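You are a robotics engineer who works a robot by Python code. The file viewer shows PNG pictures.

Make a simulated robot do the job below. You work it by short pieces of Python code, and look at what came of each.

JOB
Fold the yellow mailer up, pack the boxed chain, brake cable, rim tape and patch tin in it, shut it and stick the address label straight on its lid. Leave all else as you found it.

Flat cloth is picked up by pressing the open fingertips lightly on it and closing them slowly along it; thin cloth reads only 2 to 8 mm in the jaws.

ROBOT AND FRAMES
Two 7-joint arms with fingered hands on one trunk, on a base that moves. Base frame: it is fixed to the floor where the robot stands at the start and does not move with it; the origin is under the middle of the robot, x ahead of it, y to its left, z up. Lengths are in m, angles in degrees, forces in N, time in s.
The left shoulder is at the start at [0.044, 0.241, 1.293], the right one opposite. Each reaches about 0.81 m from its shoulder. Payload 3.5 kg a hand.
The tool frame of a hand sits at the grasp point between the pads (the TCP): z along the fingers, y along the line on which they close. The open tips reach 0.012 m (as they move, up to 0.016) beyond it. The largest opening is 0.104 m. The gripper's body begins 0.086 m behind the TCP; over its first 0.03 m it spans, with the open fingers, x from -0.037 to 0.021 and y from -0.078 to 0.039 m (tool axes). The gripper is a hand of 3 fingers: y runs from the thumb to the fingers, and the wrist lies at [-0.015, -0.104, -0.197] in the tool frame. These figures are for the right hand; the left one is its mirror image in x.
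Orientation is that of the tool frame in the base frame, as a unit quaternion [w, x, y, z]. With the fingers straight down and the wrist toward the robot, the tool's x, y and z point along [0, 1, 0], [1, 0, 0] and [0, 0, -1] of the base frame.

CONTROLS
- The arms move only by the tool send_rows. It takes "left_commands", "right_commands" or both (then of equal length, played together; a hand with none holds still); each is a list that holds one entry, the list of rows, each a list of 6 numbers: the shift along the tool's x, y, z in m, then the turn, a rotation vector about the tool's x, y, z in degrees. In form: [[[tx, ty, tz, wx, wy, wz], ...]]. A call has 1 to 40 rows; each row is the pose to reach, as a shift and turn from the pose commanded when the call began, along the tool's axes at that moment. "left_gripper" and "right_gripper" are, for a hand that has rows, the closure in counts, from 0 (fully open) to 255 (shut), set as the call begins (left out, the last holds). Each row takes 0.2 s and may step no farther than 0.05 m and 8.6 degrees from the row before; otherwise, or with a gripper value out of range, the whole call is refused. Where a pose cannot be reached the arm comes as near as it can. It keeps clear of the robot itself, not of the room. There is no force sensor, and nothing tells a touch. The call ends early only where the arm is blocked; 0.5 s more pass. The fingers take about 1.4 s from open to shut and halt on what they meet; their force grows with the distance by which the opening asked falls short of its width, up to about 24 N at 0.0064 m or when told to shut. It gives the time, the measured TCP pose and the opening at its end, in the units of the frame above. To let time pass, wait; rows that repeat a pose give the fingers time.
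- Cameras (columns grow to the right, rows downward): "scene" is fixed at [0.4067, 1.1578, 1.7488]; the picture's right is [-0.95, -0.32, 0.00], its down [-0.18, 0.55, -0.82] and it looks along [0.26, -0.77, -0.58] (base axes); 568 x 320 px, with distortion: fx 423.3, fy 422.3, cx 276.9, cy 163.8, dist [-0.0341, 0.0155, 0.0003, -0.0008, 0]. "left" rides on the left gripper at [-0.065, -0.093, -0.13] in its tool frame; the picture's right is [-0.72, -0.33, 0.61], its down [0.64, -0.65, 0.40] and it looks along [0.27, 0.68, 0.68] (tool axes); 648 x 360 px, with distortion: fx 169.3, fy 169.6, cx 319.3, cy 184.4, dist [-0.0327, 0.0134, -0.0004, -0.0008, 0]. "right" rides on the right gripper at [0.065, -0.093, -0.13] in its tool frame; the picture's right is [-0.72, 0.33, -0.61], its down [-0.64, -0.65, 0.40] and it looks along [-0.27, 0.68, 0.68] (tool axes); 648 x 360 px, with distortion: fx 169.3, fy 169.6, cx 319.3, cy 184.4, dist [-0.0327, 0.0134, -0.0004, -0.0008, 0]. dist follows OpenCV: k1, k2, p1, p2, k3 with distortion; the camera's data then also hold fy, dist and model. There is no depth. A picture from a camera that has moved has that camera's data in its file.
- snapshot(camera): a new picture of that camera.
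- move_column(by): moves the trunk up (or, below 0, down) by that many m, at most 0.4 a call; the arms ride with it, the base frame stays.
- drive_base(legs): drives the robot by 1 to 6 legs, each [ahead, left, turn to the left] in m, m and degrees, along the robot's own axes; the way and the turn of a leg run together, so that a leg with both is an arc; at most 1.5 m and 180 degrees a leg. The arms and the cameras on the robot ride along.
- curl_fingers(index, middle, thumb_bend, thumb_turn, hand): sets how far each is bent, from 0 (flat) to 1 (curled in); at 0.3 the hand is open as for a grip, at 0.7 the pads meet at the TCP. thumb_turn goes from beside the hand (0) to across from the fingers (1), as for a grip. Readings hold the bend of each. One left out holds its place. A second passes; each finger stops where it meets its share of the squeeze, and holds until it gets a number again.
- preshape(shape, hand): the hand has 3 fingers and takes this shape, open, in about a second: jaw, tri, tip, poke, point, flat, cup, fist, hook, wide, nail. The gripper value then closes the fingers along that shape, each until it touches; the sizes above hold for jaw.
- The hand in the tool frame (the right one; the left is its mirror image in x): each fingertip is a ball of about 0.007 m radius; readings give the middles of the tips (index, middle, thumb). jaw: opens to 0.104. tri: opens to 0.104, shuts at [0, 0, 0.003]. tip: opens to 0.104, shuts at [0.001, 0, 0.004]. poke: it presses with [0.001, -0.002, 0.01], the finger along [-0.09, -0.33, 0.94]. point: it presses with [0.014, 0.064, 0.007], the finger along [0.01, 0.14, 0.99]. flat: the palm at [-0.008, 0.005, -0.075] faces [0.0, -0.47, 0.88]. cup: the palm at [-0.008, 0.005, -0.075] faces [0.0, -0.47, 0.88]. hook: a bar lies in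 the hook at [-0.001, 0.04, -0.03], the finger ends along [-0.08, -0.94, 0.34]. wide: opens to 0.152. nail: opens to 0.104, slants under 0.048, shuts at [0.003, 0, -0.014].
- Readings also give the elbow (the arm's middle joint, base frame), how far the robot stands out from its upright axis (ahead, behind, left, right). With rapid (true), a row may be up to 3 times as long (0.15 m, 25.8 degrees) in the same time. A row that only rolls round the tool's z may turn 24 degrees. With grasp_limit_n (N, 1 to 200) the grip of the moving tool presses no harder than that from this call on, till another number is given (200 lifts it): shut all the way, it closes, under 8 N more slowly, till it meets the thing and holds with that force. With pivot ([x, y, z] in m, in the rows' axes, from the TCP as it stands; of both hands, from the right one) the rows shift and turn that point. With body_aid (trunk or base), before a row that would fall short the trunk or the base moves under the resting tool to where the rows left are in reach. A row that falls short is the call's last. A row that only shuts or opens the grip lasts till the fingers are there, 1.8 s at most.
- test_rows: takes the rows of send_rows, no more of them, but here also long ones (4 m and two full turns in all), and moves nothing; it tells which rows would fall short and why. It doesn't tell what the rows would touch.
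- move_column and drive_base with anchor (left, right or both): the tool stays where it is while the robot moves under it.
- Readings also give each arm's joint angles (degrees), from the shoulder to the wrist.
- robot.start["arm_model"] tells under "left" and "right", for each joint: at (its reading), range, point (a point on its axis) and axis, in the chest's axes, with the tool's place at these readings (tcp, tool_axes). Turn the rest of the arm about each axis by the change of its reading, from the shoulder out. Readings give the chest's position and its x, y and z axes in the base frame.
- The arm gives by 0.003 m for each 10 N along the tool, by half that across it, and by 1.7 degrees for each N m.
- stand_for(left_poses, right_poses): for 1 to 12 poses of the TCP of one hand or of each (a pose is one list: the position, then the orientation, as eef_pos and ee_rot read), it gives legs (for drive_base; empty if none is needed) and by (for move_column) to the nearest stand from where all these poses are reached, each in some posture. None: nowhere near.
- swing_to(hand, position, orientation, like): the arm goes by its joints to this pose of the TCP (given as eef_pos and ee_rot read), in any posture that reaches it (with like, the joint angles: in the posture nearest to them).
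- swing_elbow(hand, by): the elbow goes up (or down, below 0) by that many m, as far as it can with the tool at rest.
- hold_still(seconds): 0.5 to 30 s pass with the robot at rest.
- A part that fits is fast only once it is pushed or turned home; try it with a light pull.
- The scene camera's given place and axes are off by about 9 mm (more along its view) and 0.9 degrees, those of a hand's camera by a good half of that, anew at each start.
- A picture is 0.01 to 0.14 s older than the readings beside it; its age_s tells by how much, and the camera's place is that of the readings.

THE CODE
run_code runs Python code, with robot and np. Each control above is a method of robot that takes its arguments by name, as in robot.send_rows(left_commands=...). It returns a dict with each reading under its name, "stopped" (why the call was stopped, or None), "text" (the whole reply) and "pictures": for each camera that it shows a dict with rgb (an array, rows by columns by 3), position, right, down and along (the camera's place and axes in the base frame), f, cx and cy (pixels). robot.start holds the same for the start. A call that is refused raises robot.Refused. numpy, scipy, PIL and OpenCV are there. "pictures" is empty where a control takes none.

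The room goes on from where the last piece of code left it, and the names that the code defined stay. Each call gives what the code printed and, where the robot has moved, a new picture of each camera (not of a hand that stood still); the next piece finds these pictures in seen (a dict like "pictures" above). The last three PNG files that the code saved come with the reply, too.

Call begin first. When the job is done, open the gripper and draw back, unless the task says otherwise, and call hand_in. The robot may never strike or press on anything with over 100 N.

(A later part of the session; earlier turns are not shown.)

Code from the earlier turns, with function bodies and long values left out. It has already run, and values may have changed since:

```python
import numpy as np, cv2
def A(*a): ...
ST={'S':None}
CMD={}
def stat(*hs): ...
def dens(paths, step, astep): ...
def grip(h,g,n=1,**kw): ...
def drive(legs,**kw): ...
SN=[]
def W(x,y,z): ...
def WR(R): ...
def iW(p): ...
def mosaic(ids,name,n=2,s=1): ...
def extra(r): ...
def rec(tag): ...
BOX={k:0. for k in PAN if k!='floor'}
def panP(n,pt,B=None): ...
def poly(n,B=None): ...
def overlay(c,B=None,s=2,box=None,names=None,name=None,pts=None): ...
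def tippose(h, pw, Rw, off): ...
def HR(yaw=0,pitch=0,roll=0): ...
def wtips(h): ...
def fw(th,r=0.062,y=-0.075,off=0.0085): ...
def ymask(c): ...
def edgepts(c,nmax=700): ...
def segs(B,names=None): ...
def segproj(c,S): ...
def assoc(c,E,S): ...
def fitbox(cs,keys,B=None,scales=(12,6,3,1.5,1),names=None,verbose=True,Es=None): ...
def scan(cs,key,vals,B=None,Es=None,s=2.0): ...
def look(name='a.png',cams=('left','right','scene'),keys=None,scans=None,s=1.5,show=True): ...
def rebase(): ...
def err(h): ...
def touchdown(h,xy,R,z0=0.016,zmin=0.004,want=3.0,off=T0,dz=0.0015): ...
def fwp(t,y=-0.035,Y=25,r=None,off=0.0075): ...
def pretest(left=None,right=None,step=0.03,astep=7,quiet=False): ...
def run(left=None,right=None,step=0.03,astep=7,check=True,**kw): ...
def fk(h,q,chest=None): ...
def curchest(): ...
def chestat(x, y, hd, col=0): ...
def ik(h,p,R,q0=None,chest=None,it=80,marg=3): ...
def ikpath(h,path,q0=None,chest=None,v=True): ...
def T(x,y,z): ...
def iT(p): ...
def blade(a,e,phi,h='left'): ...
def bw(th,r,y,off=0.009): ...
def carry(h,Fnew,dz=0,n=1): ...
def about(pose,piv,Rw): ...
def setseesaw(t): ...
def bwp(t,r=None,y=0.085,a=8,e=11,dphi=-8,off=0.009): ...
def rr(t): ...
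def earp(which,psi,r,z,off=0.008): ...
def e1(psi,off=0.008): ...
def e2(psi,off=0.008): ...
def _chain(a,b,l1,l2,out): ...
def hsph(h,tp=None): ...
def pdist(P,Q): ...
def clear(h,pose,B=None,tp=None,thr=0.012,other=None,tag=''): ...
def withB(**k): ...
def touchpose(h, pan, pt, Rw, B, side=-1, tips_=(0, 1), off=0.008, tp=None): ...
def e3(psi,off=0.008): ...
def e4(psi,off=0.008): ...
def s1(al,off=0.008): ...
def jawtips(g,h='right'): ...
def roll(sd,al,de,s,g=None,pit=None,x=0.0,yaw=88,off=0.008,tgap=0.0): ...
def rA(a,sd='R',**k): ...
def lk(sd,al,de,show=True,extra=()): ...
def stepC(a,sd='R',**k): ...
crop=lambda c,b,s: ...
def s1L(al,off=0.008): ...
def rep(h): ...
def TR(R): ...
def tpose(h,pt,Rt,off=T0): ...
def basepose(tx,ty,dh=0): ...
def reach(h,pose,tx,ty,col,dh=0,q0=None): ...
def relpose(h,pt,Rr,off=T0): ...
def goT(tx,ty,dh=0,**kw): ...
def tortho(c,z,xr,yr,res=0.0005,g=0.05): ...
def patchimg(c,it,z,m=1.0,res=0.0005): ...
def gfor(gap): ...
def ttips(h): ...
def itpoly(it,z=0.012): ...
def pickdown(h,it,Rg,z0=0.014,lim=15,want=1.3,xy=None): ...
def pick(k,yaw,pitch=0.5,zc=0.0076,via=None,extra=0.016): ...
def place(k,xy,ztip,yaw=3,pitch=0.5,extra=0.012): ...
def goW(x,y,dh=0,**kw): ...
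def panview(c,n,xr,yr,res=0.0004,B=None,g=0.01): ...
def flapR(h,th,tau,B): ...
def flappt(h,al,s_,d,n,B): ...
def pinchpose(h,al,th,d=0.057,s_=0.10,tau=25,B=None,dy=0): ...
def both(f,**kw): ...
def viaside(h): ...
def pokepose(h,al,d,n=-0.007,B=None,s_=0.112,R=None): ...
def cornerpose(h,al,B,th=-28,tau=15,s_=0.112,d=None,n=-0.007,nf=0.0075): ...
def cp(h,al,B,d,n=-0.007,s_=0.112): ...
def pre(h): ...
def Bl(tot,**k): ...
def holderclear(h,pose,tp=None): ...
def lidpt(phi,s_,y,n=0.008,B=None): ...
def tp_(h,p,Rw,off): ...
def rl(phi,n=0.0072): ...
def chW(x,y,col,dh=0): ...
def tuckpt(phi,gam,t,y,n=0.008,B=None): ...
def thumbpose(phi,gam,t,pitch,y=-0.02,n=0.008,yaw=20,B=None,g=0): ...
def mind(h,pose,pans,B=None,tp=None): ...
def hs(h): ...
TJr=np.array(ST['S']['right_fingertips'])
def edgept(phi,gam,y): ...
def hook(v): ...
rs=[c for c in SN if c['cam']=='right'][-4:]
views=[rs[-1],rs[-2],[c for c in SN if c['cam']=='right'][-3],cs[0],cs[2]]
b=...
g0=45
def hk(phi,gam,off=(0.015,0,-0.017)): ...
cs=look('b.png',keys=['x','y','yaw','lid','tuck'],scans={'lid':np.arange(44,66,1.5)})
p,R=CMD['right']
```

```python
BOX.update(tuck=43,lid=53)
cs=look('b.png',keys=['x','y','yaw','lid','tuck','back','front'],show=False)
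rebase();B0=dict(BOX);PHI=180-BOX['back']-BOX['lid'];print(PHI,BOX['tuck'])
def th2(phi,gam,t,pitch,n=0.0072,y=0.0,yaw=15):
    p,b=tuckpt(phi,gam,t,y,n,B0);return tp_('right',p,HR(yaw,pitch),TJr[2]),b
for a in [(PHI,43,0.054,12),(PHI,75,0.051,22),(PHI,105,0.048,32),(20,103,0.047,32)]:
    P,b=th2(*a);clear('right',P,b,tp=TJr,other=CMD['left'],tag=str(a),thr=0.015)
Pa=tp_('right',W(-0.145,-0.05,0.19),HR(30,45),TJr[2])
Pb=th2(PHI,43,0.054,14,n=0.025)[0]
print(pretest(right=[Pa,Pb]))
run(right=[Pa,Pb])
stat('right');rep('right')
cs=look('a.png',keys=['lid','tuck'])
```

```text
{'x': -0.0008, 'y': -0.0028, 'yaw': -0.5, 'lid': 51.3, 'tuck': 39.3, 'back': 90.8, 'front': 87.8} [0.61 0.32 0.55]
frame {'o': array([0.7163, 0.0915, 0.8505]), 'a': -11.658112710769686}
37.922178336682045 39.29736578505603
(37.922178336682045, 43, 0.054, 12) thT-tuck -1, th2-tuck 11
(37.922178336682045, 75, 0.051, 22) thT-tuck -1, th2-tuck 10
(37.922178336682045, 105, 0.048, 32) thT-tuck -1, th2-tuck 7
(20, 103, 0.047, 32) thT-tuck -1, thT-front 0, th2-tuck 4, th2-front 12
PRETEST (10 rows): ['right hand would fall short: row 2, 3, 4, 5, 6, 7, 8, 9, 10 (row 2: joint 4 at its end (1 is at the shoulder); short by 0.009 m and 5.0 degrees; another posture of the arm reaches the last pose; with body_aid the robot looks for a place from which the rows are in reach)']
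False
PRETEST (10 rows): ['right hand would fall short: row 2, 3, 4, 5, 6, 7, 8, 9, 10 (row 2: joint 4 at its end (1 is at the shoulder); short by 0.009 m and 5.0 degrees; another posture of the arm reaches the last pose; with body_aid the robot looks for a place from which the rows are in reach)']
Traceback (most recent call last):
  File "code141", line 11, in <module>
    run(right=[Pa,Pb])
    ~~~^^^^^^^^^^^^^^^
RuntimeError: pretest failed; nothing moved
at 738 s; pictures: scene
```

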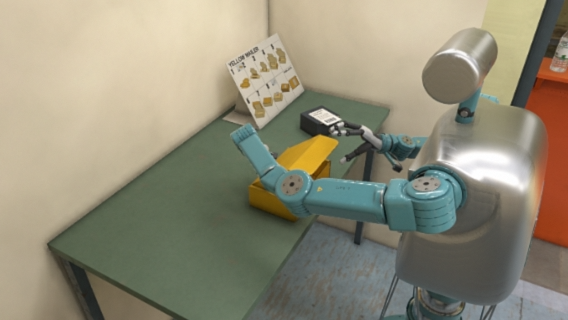

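```python
stat('right');rep('right')
print(iW(fk('right',ST['S']['right_joint angles'])[2]).round(2))
cands={
 'A':[tp_('right',W(-0.14,-0.03,0.14),HR(40,72),TJr[2]),tp_('right',W(-0.135,0.03,0.19),HR(35,55),TJr[2]),tp_('right',W(-0.12,0.02,0.21),HR(25,30),TJr[2]),Pb],
 'B':[tp_('right',W(-0.10,-0.15,0.14),HR(60,65),TJr[2]),tp_('right',W(-0.05,-0.17,0.2),HR(45,30),TJr[2]),tp_('right',W(-0.09,-0.06,0.22),HR(25,15),TJr[2]),Pb]}
for k,v in cands.items():
    print(k,pretest(right=v));ikpath('right',v)
```

```text
right p [0.5762 0.0668 1.0423] err mm [ 0.5  0.9 -0.3] ang 0.3 gap 0.1043 jaw j [8.2, 44.1, -37.2, 139.1, -70.9, -14.3, 101.8] elb [0.1767, -0.2298, 0.953]
[ 0.3  1.  -0.3] 0.1043 [[-0.1198, -0.0356, 0.2475], [-0.1077, -0.0459, 0.2479], [-0.1454, -0.063, 0.1348]]
[[-0.47 -0.15  0.33]
 [-0.48 -0.22  0.33]
 [-0.48 -0.28  0.27]
 [-0.46 -0.42  0.1 ]
 [-0.4  -0.35  0.1 ]
 [-0.29 -0.21  0.15]
 [-0.25 -0.17  0.17]]
A True
right [ 18.  41. -48. 138. -62. -22.  90.] err 0.000 elb [-0.43 -0.41  0.1 ] wr [-0.29 -0.17  0.16]
right [ 53.  26. -67. 141. -15. -65.  58.] err 0.005 elb [-0.27 -0.34  0.14] wr [-0.28 -0.09  0.27]
right [ 69.  13. -58. 131.  17. -95.  53.] err 0.000 elb [-0.21 -0.28  0.2 ] wr [-0.24 -0.05  0.36]
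right [  72.   10.  -54.  118.   26. -105.   54.] err 0.000 elb [-0.2  -0.26  0.21] wr [-0.19 -0.04  0.38]
B True
right [ 12.  40.  -7. 119. -55.  36. 110.] err 0.000 elb [-0.44 -0.42  0.1 ] wr [-0.19 -0.33  0.18]
right [  45.   18.   -3.  119. -123.   86.  169.] err 0.000 elb [-0.29 -0.32  0.12] wr [-0.14 -0.28  0.35]
right [  49.  -13.   -6.  121. -161.  112.  169.] err 0.053 elb [-0.26 -0.16  0.13] wr [-0.15 -0.17  0.39]
right [  42.  -15.   -8.  121. -161.  103.  169.] err 0.110 elb [-0.29 -0.15  0.1 ] wr [-0.15 -0.15  0.35]
at 738 s; pictures: scene
```

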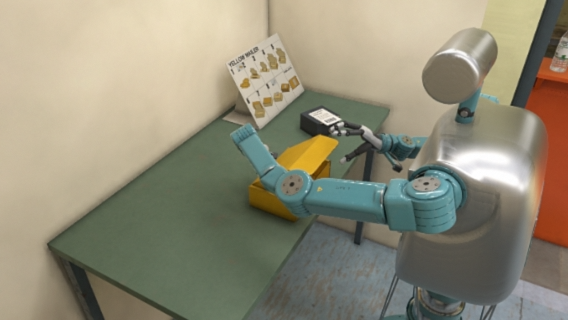

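```python
D=dens({'right':cands['A']},0.02,5)['right']
print(min((mind('right',P,['tuck','lid','front'],BOX,TJr) for P in D),key=lambda x:x[1]))
run(right=cands['A'],step=0.02,astep=6)
stat('right');rep('right')
cs=look('a.png',keys=['lid','tuck'])
```

```text
('thT', np.float64(0.012576267614903346))
right p [0.6755 0.1156 1.0641] err mm [ 1.4 -0.   0.6] ang 0.2 gap 0.1042 jaw j [75.7, 12.4, -58.3, 117.8, 29.4, -102.7, 57.7] elb [0.4701, -0.1395, 1.0843]
[1.4 0.3 0.6] 0.1042 [[0.01, 0.0349, 0.2259], [0.0157, 0.0202, 0.2239], [-0.1003, 0.0011, 0.1976]]
{'lid': 51.4, 'tuck': 40.8} [0.59 0.42 0.47]
at 741 s; pictures: scene, right, a.png
```

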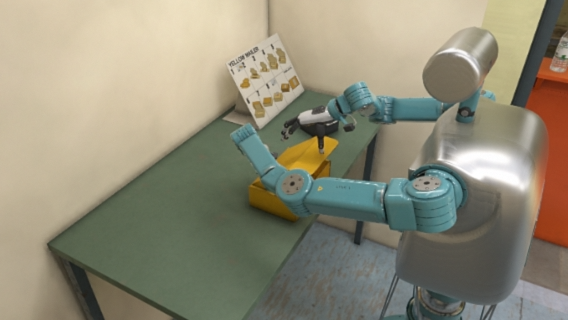

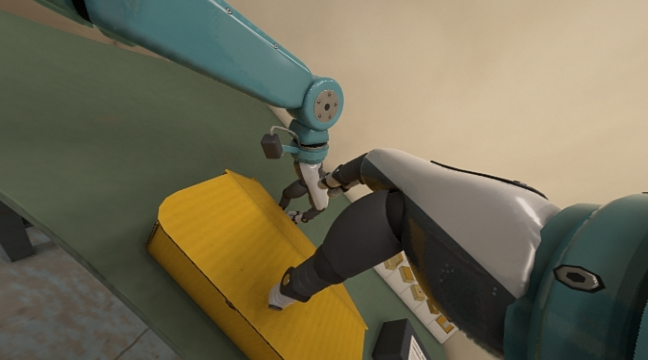

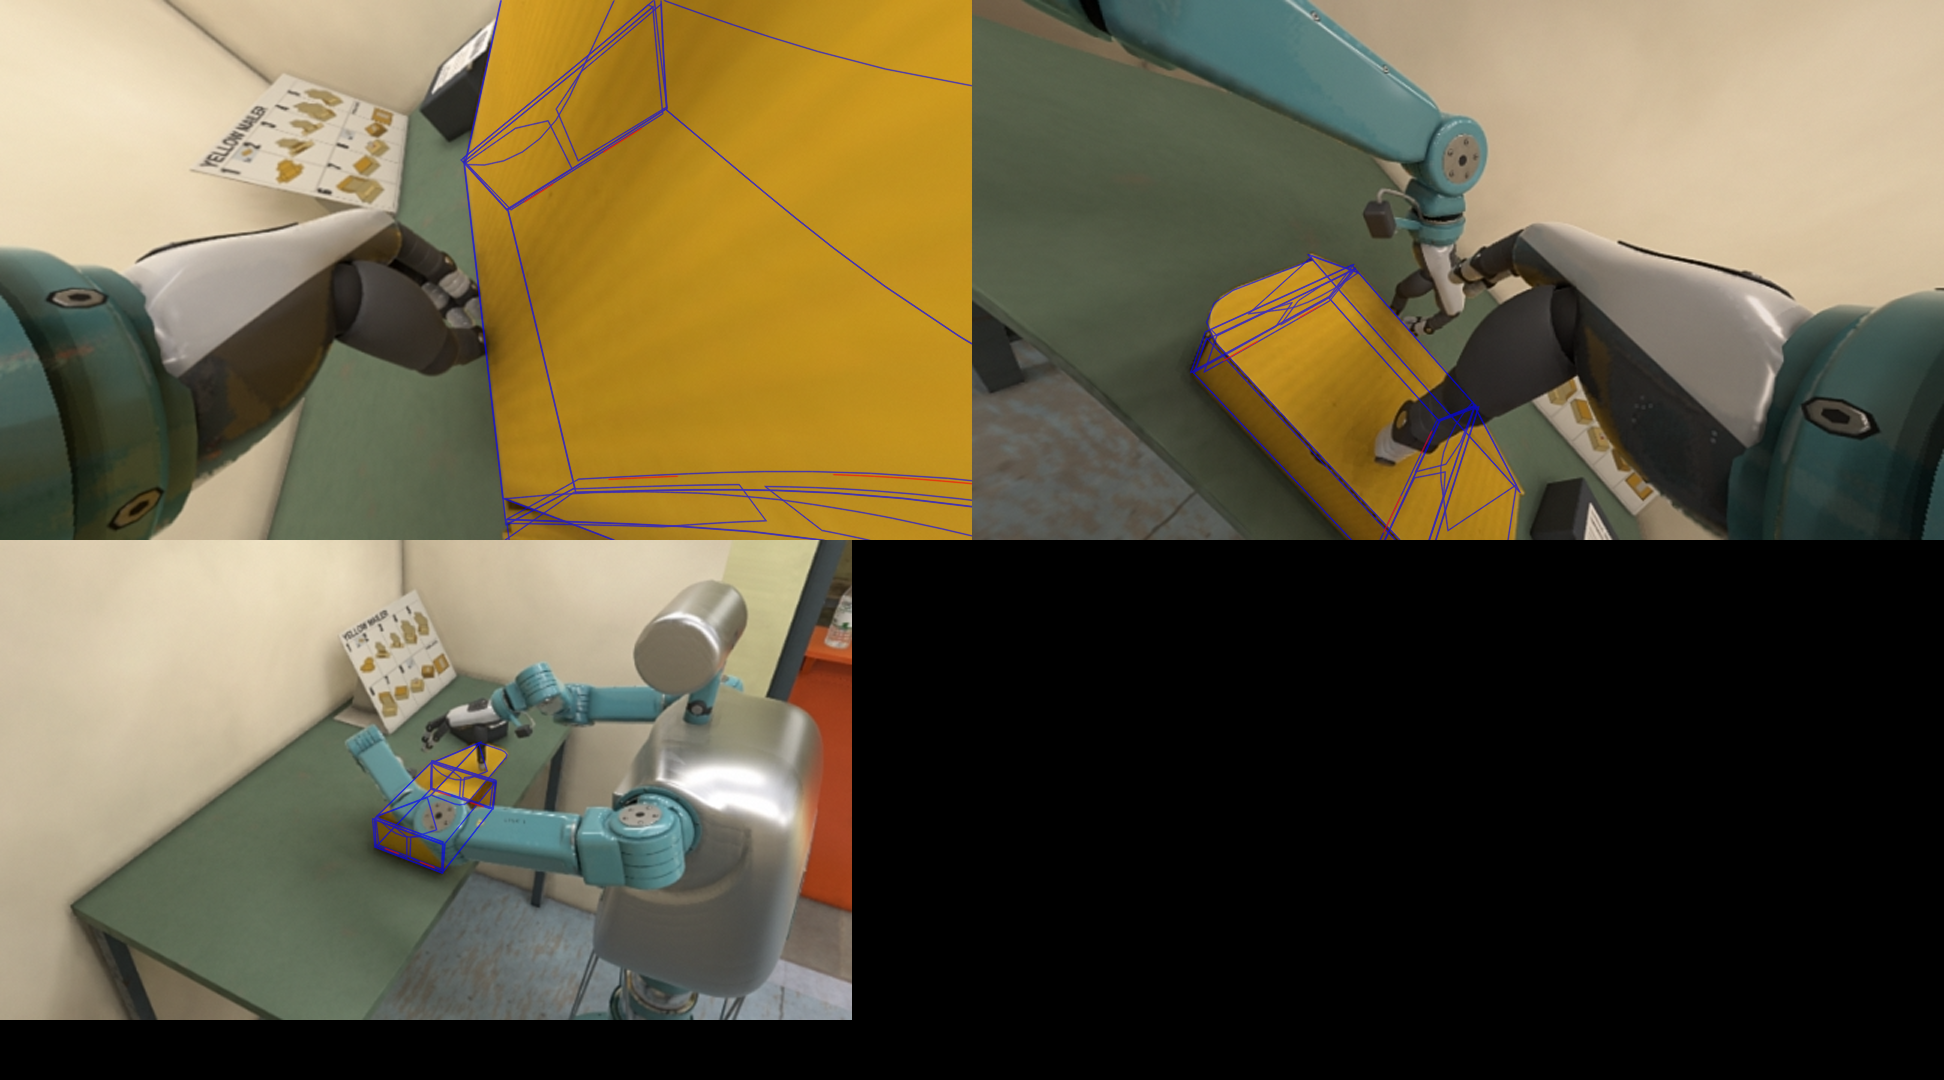

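```python
def tpath(g): return (PHI,g,0.054-(g-41)*0.00009,14+(g-41)*0.29)
run(right=[th2(*tpath(41))[0]],step=0.008)
run(right=[th2(*tpath(g))[0] for g in (47,54,61,68,75,82)],step=0.005,astep=3)
rep('right');rep('left')
BOX.update(tuck=78)
cs=look('a.png',keys=['x','yaw','lid','tuck'])
```

```text
[0.8 1.  1.5] 0.1043 [[0.0162, 0.0337, 0.2], [0.0223, 0.0191, 0.1984], [-0.0867, 0.0011, 0.1492]]
[-0.6  1.6  0.8] 0.0078 [[0.0938, 0.0176, 0.0596], [0.1098, 0.0242, 0.0619], [0.0928, 0.0408, 0.0611]]
{'x': 0.0001, 'yaw': -0.0, 'lid': 63.5, 'tuck': 43.7} [0.6  0.37 0.41]
at 744 s; pictures: scene, right, a.png
```

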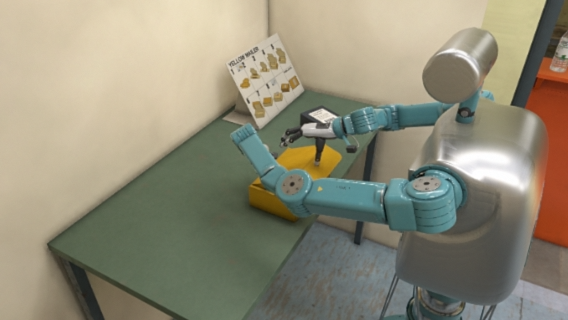

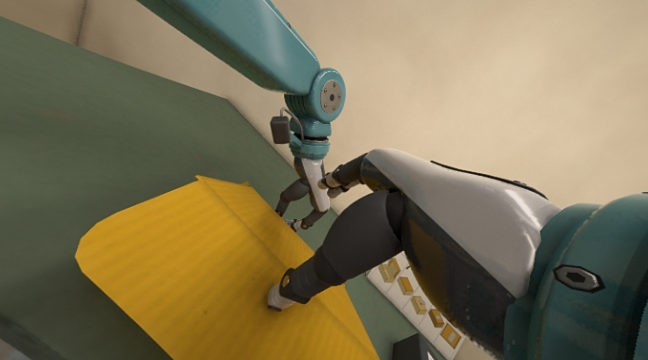

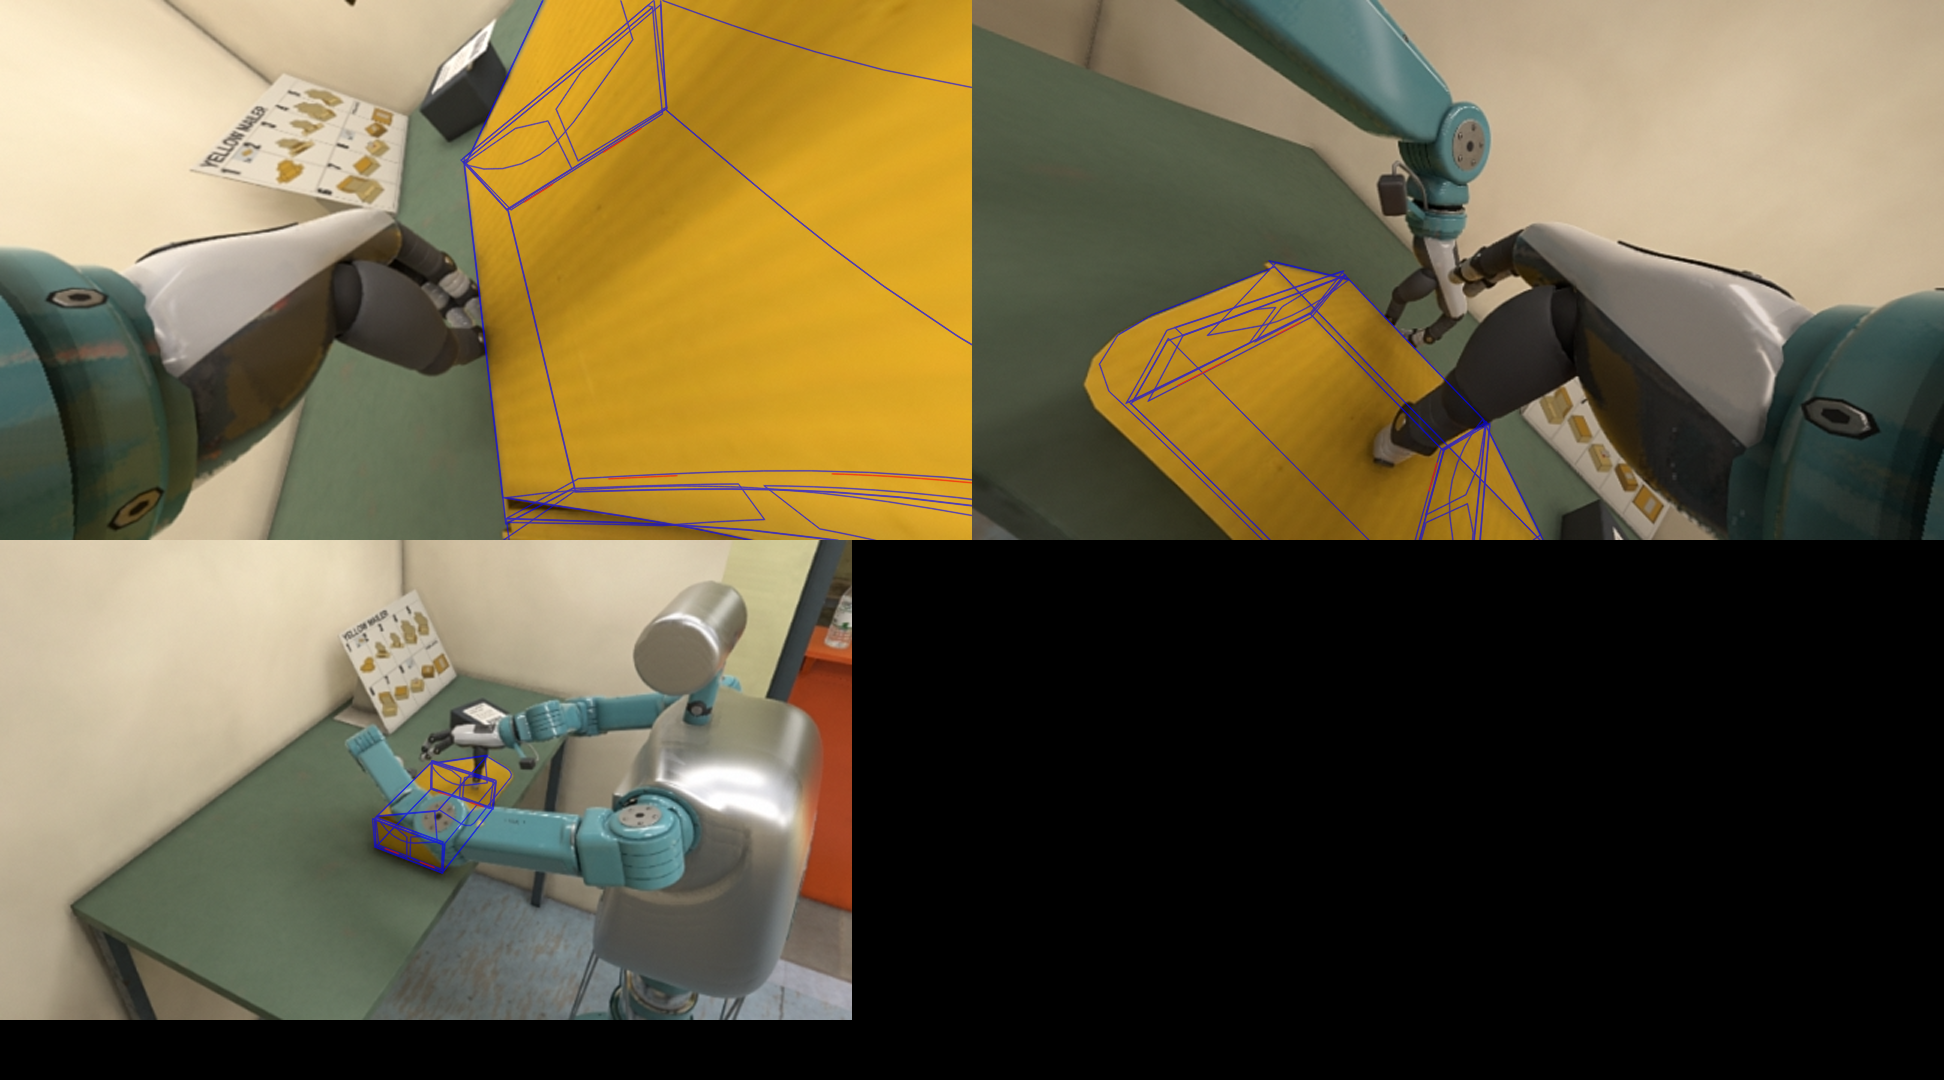

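```python
p,R=CMD['right']
run(right=[(p+WR(A(-0.005,0,0.02)),R),(p+WR(A(-0.01,0,0.05)),R)],step=0.01)
drive([[-0.04,0,0],[0,0,-9]],anchor='both')
stat()
BOX.update(tuck=41,lid=63)
cs=look('a.png',keys=['x','y','yaw','lid','tuck'])
```

```text
base [0.1643, 0.23, -13.9]
left p [0.8177 0.1    0.9138] err mm [0. 0. 0.] ang 0.0 gap 0.0078 jaw j [85.6, -1.1, -58.7, 22.1, 86.4, -66.8, -56.5] elb [0.5782, 0.3403, 1.1337]
right p [0.6761 0.1152 1.074 ] err mm [0. 0. 0.] ang 0.0 gap 0.1019 jaw j [74.8, 16.3, -61.6, 120.8, 18.6, -94.0, 59.1] elb [0.4329, -0.1498, 1.0734]
{'x': -0.0003, 'y': 0.0003, 'yaw': 0.0, 'lid': 64.1, 'tuck': 42.1} [0.65 0.32 0.49]
at 747 s; pictures: scene, right, a.png
```

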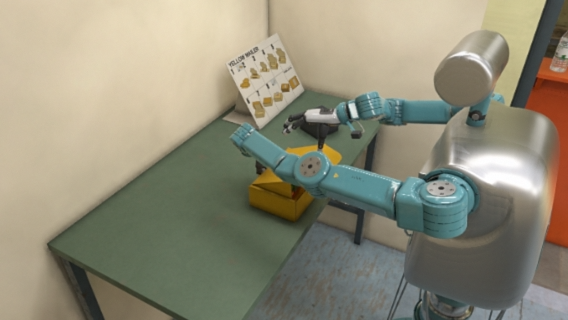

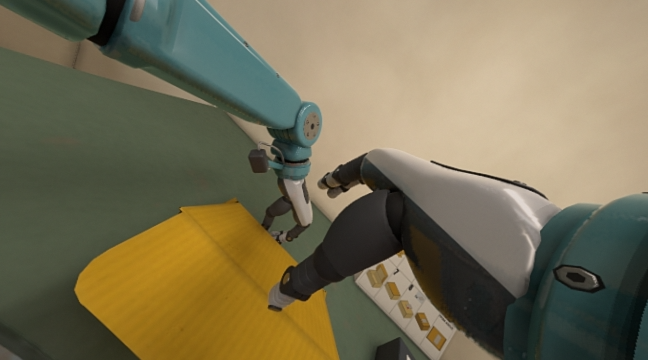

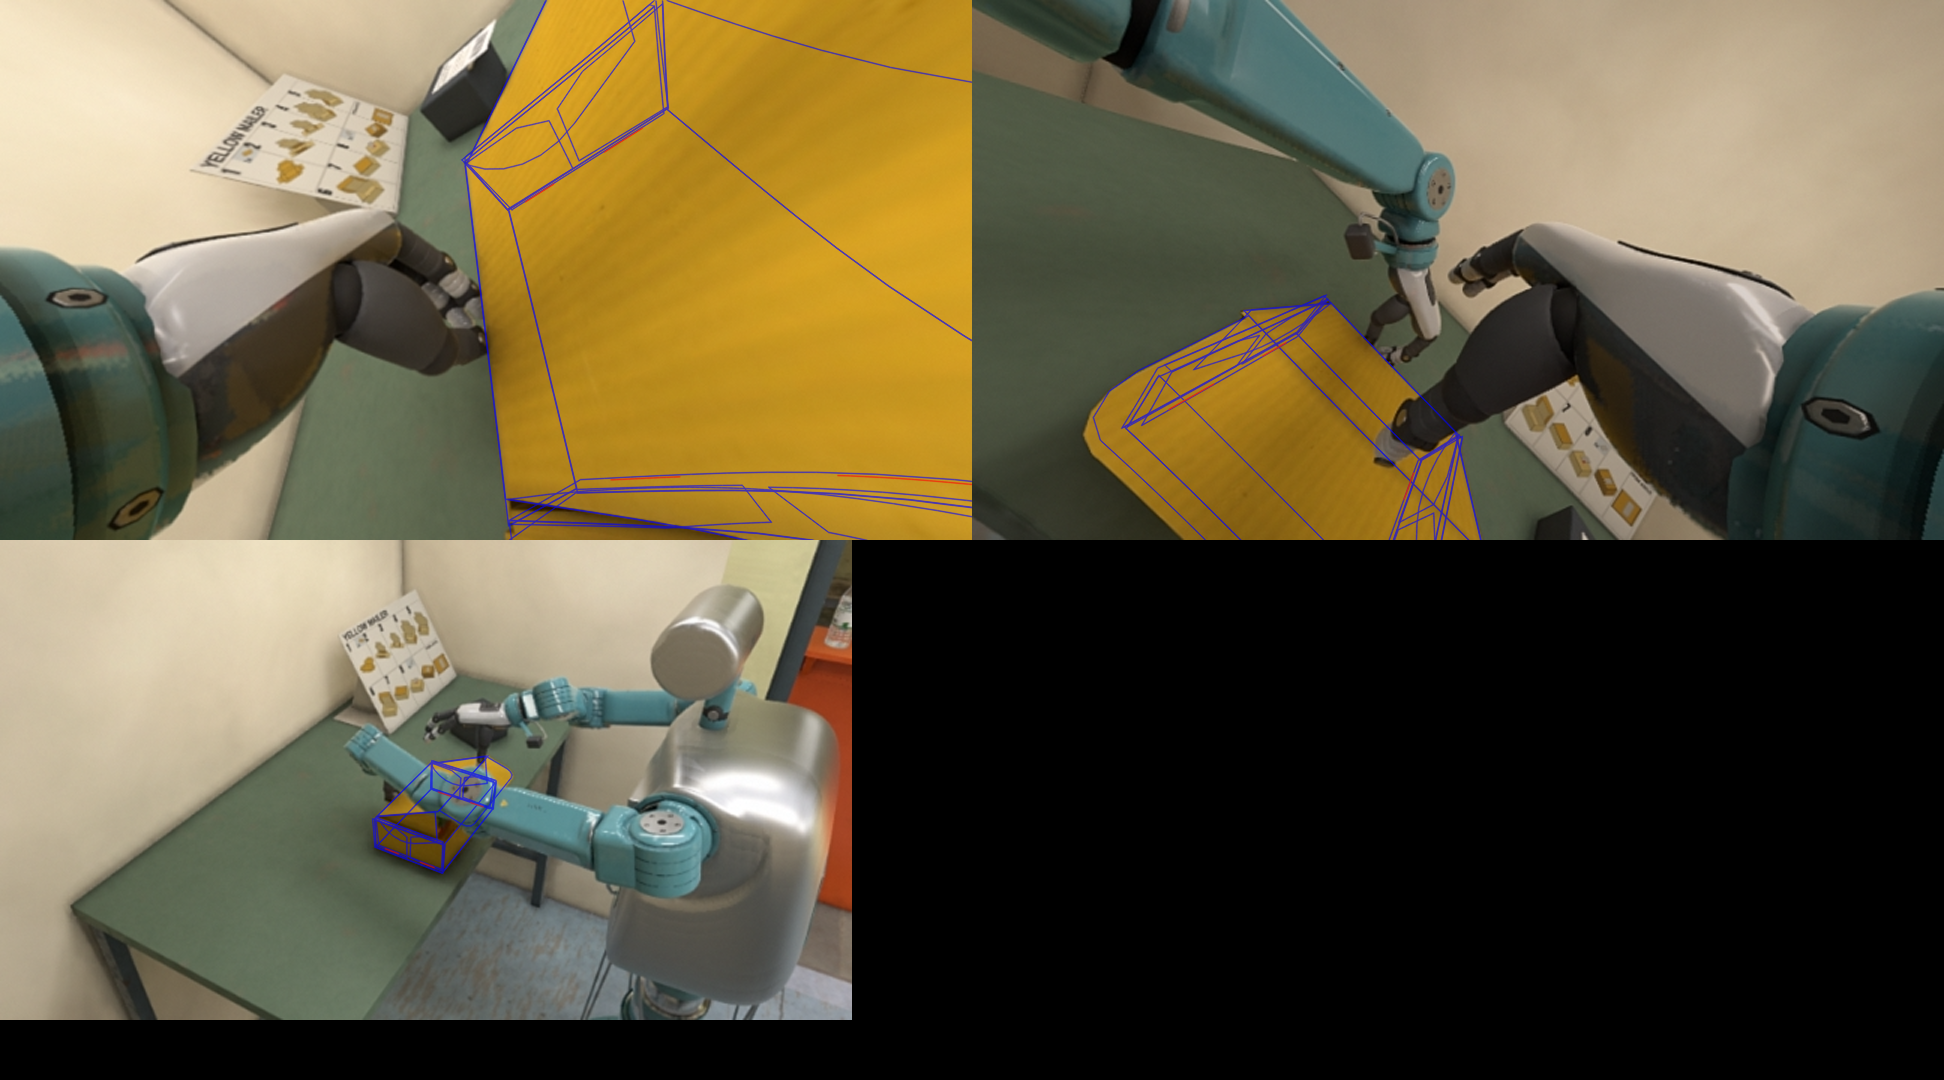

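```python
print([k for k in ST['S'] if k not in robot.start])
r=drive([[0,0,-9]],anchor='both');print(extra(r),[ (k,r[k]) for k in r if k not in robot.start and 'allow' not in k])
stat()
cs=look('a.png',keys=['lid','tuck'],scans={'tuck':np.arange(30,50,1.)})
```

```text
['cut short']
base [0.1693, 0.2267, -22.9]
[] []
left p [0.8187 0.1019 0.9141] err mm [0. 0. 0.] ang 0.0 gap 0.0078 jaw j [77.0, 22.0, -57.3, 54.6, 82.3, -67.3, -39.0] elb [0.6166, 0.3981, 1.0912]
right p [0.6772 0.1154 1.0753] err mm [0. 0. 0.] ang 0.0 gap 0.1019 jaw j [76.1, 6.0, -64.1, 111.6, 18.7, -87.6, 55.6] elb [0.4011, -0.1385, 1.0794]
{'lid': 65.5, 'tuck': 38.6} [0.46 0.24 0.43]
at 749 s; pictures: scene, a.png
```

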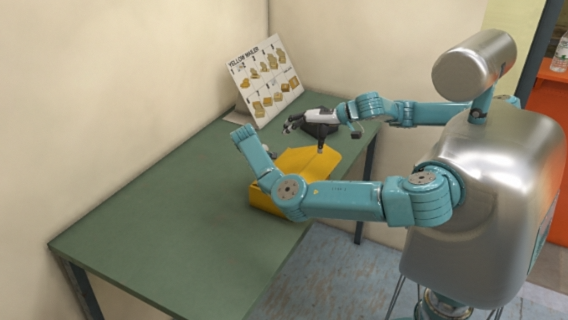

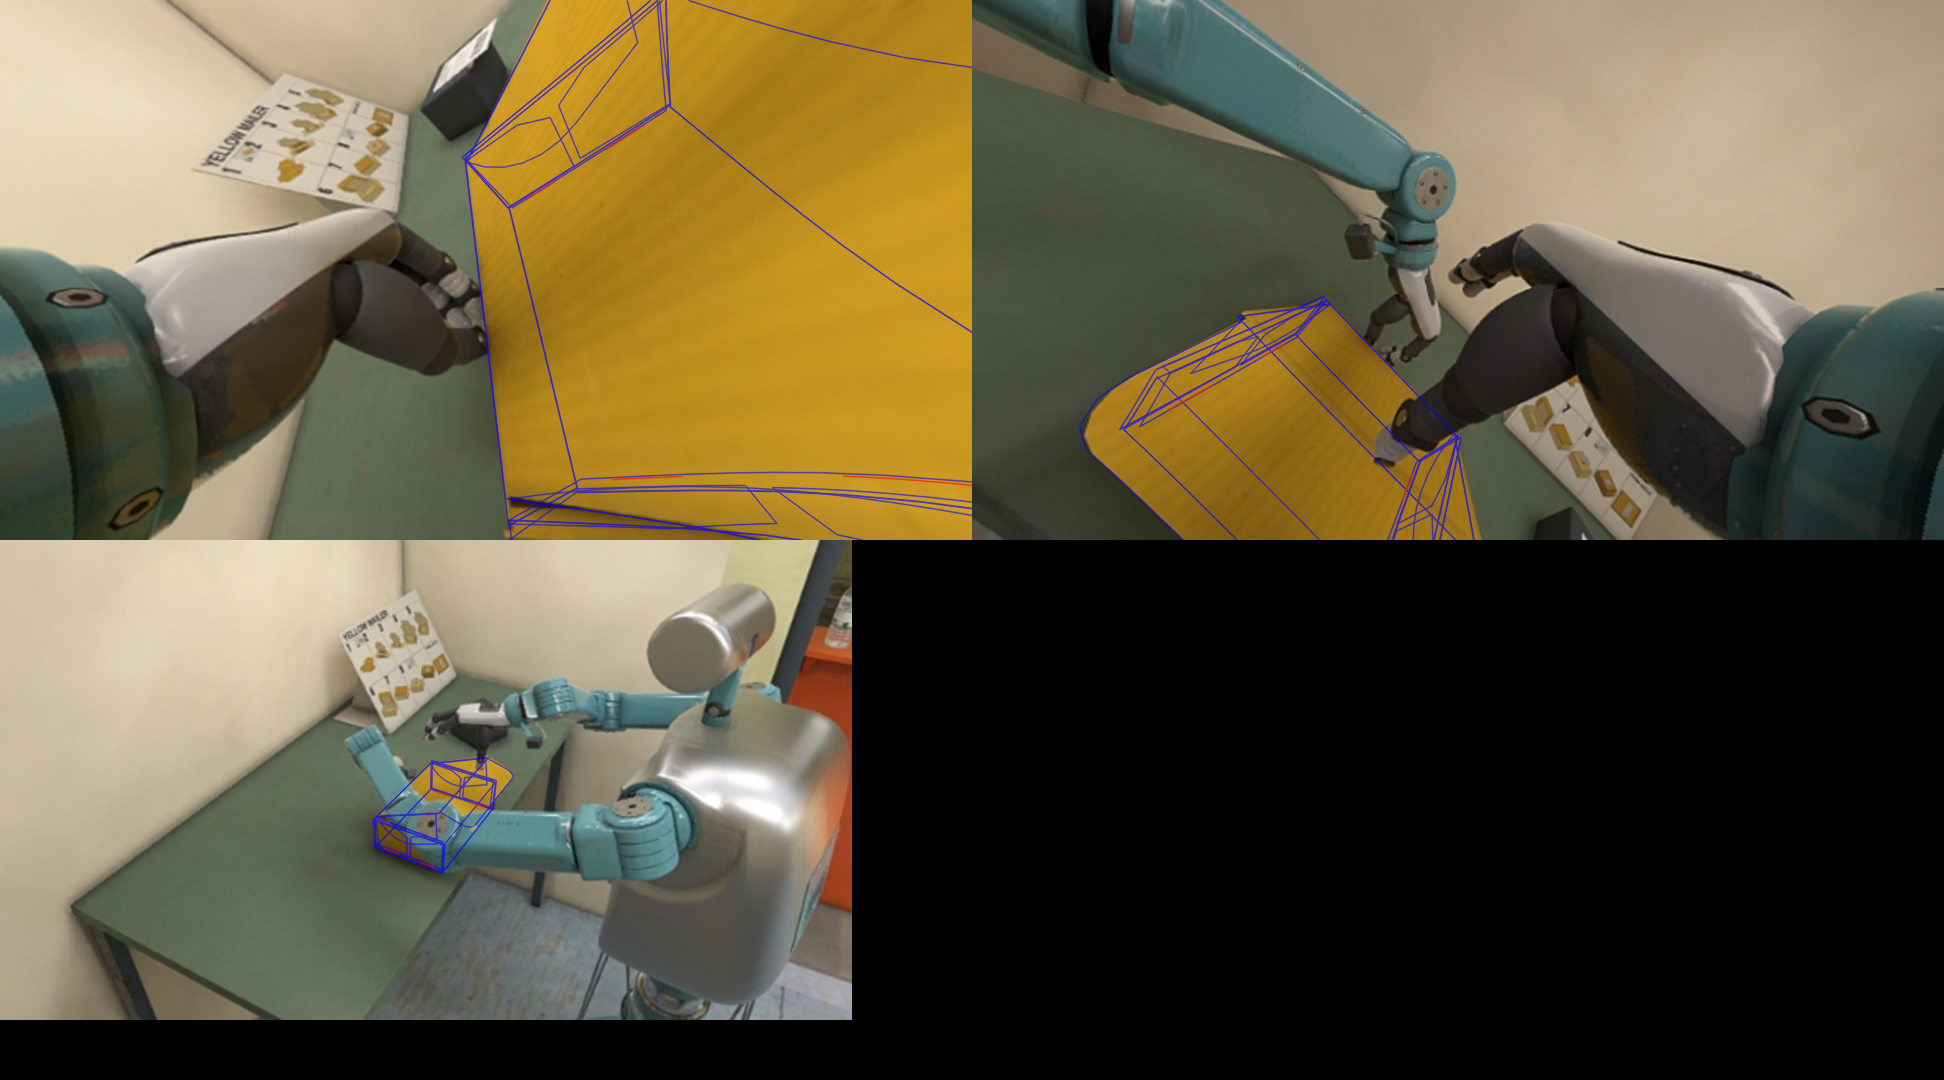

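```python
BOX.update(lid=64.8,tuck=39.5);B0=dict(BOX);PHI=180-BOX['back']-BOX['lid']
grip('right',235,n=4)
TJs=np.array(ST['S']['right_fingertips']);print(TJs.tolist())
Fm=TJs[:2].mean(0)
Re=HR(5,18)
E0=iW(edgept(PHI,39.5,0.012));print(E0)
def ep(E,dx=0,dz=-0.016): return tp_('right',W(*(np.array(E)+A(dx,0,dz))),Re,Fm)
dx=-0.03
while mind('right',ep(E0,dx),['tuck'],B0,TJs)[1]>0: dx+=0.0005
print(dx,mind('right',ep(E0,dx),['tuck'],B0,TJs));DX=dx
for phi,g in ((30,65),(35,90),(36,104)):
    E=iW(edgept(phi,g,0.012));b=tuckpt(phi,g,0,0,0,B0)[1];print(E.round(3));clear('right',ep(E,DX),b,tp=TJs,other=CMD['left'],thr=0.02)
way=[ep(E0,-0.035,0.06),ep(E0,-0.03),ep(E0,DX-0.008)]
D=dens({'right':way},0.02,5)['right'];print(min((mind('right',P,['tuck','lid','front'],BOX,TJs) for P in D),key=lambda x:x[1]))
run(right=way,step=0.02)
stat('right');rep('right')
cs=look('a.png',keys=['lid','tuck'])
```

```text
[[0.0065, 0.0119, 0.004], [-0.0106, 0.0108, 0.0038], [0.0017, -0.0131, 0.0035]]
[-0.1327  0.0122  0.1267]
-0.014499999999999985 ('mid2', np.float64(-0.0001428264242380045))
[-0.115  0.012  0.119]
 mid2-tuck -1, ind2-tuck 2, mid1-tuck 6, ind1-tuck 10, midT-tuck 13, indT-tuck 13
[-0.091  0.012  0.113]
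 mid2-tuck -2, mid1-tuck -0, ind2-tuck 2, ind1-tuck 6, midT-tuck 13, indT-tuck 13, midT-front 18
[-0.075  0.012  0.108]
 mid2-tuck -5, mid1-tuck -5, ind2-tuck 1, ind1-tuck 3, midT-front 4, indT-front 5, midT-tuck 13
('mid2', np.float64(0.0042800132218691785))
PRETEST (13 rows): ["right hand would fall short: row 11, 12 (row 11: the arm would meet the robot's body; short by 0.011 m and 0.0 degrees; another posture of the arm reaches the last pose; with body_aid the robot looks for a place from which the rows are in reach)"]
Traceback (most recent call last):
  File "code147", line 15, in <module>
    run(right=way,step=0.02)
    ~~~^^^^^^^^^^^^^^^^^^^^^
RuntimeError: pretest failed; nothing moved
at 752 s; pictures: scene, right
```

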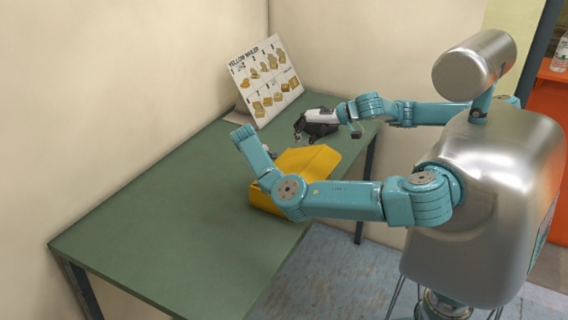

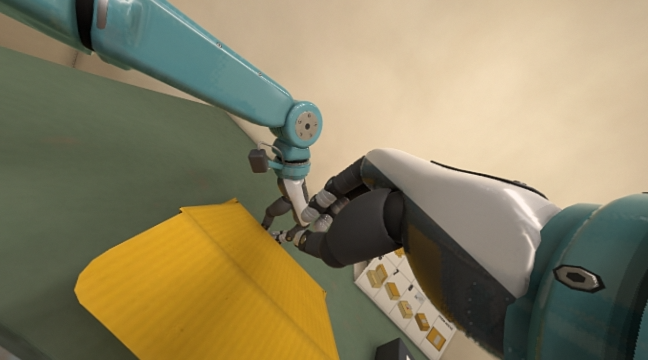

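```python
r=drive([[-0.022,0,0]],anchor='both');print([(k,r[k]) for k in r if k not in robot.start and 'allow' not in k])
Re=HR(15,20)
dx=-0.03
while mind('right',ep(E0,dx),['tuck'],B0,TJs)[1]>0: dx+=0.0005
DX=dx;print(DX)
way=[ep(E0,-0.03,0.055),ep(E0,-0.03,0.0),ep(E0,DX-0.007)]
D=dens({'right':way},0.02,5)['right'];print(min((mind('right',P,['tuck','lid','front'],BOX,TJs) for P in D),key=lambda x:x[1]))
run(right=way,step=0.02)
stat();rep('right')
cs=look('a.png',keys=['lid','tuck'])
```

```text
base [0.1511, 0.2372, -23.4]
[]
-0.014499999999999985
('mid2', np.float64(0.0035727888876296472))
left p [0.8188 0.1016 0.9141] err mm [ 0.1  0.  -0.1] ang 0.0 gap 0.0078 jaw j [80.4, 16.1, -56.3, 40.9, 83.4, -67.6, -46.8] elb [0.5987, 0.3735, 1.1057]
right p [0.5552 0.1352 0.9598] err mm [-0.5 -0.8 -1.2] ang 0.2 gap 0.0071 jaw j [65.7, 13.1, -80.0, 128.1, 8.9, -94.0, 68.6] elb [0.3415, -0.1505, 1.024]
[-0.3 -0.9 -1.2] 0.0071 [[-0.1562, 0.0197, 0.1096], [-0.1529, 0.0029, 0.1094], [-0.1778, 0.009, 0.1016]]
{'lid': 64.5, 'tuck': 41.6} [0.54 0.47 0.44]
at 756 s; pictures: scene, right, a.png
```

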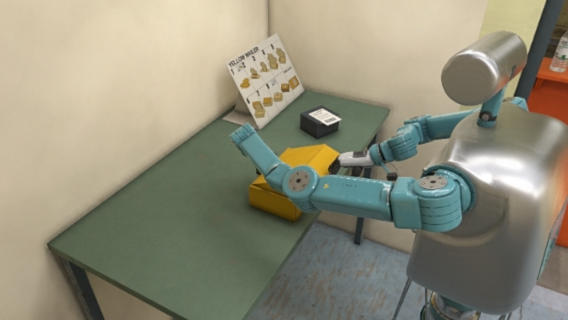

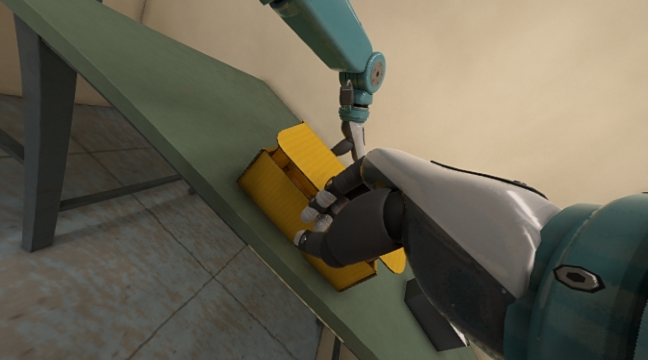

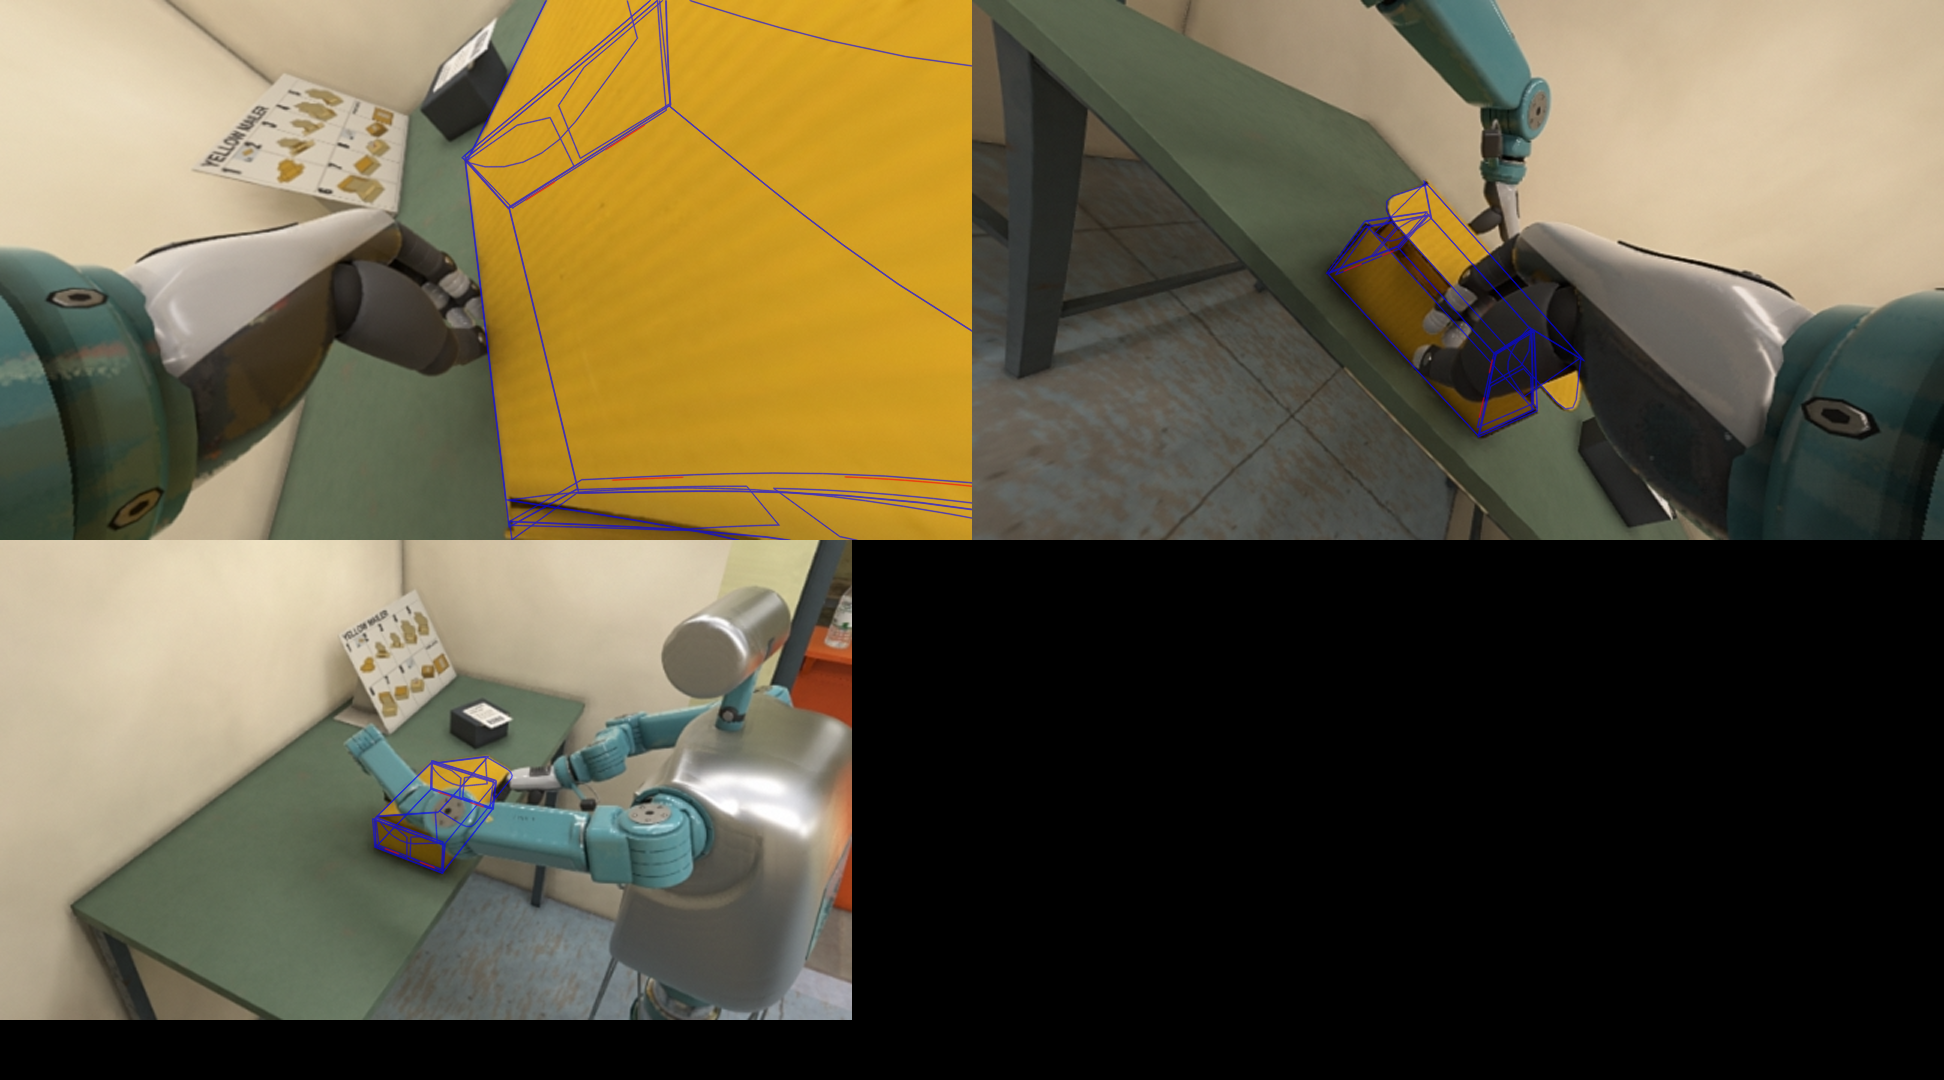

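```python
run(right=[ep(E0,DX),ep((-0.120,0.012,0.124),DX),ep((-0.105,0.012,0.120),DX)],step=0.004)
rep('right');rep('left')
BOX.update(lid=58,tuck=70)
cs=look('a.png',keys=['x','yaw','back','lid','tuck'],scans={'lid':np.arange(48,70,1.5),'tuck':np.arange(40,90,2.)})
```

```text
[-0.7 -0.3 -1.3] 0.0071 [[-0.1219, 0.0201, 0.1028], [-0.1185, 0.0033, 0.1026], [-0.1434, 0.0074, 0.0947]]
[ 0.4 -0.   0.1] 0.0078 [[0.0962, 0.0182, 0.0594], [0.1122, 0.0248, 0.0617], [0.0963, 0.0412, 0.0611]]
{'x': 0.0024, 'yaw': -0.1, 'back': 89.1, 'lid': 56.0, 'tuck': 88.9} [0.55 0.47 0.39]
at 759 s; pictures: scene, right, a.png
```

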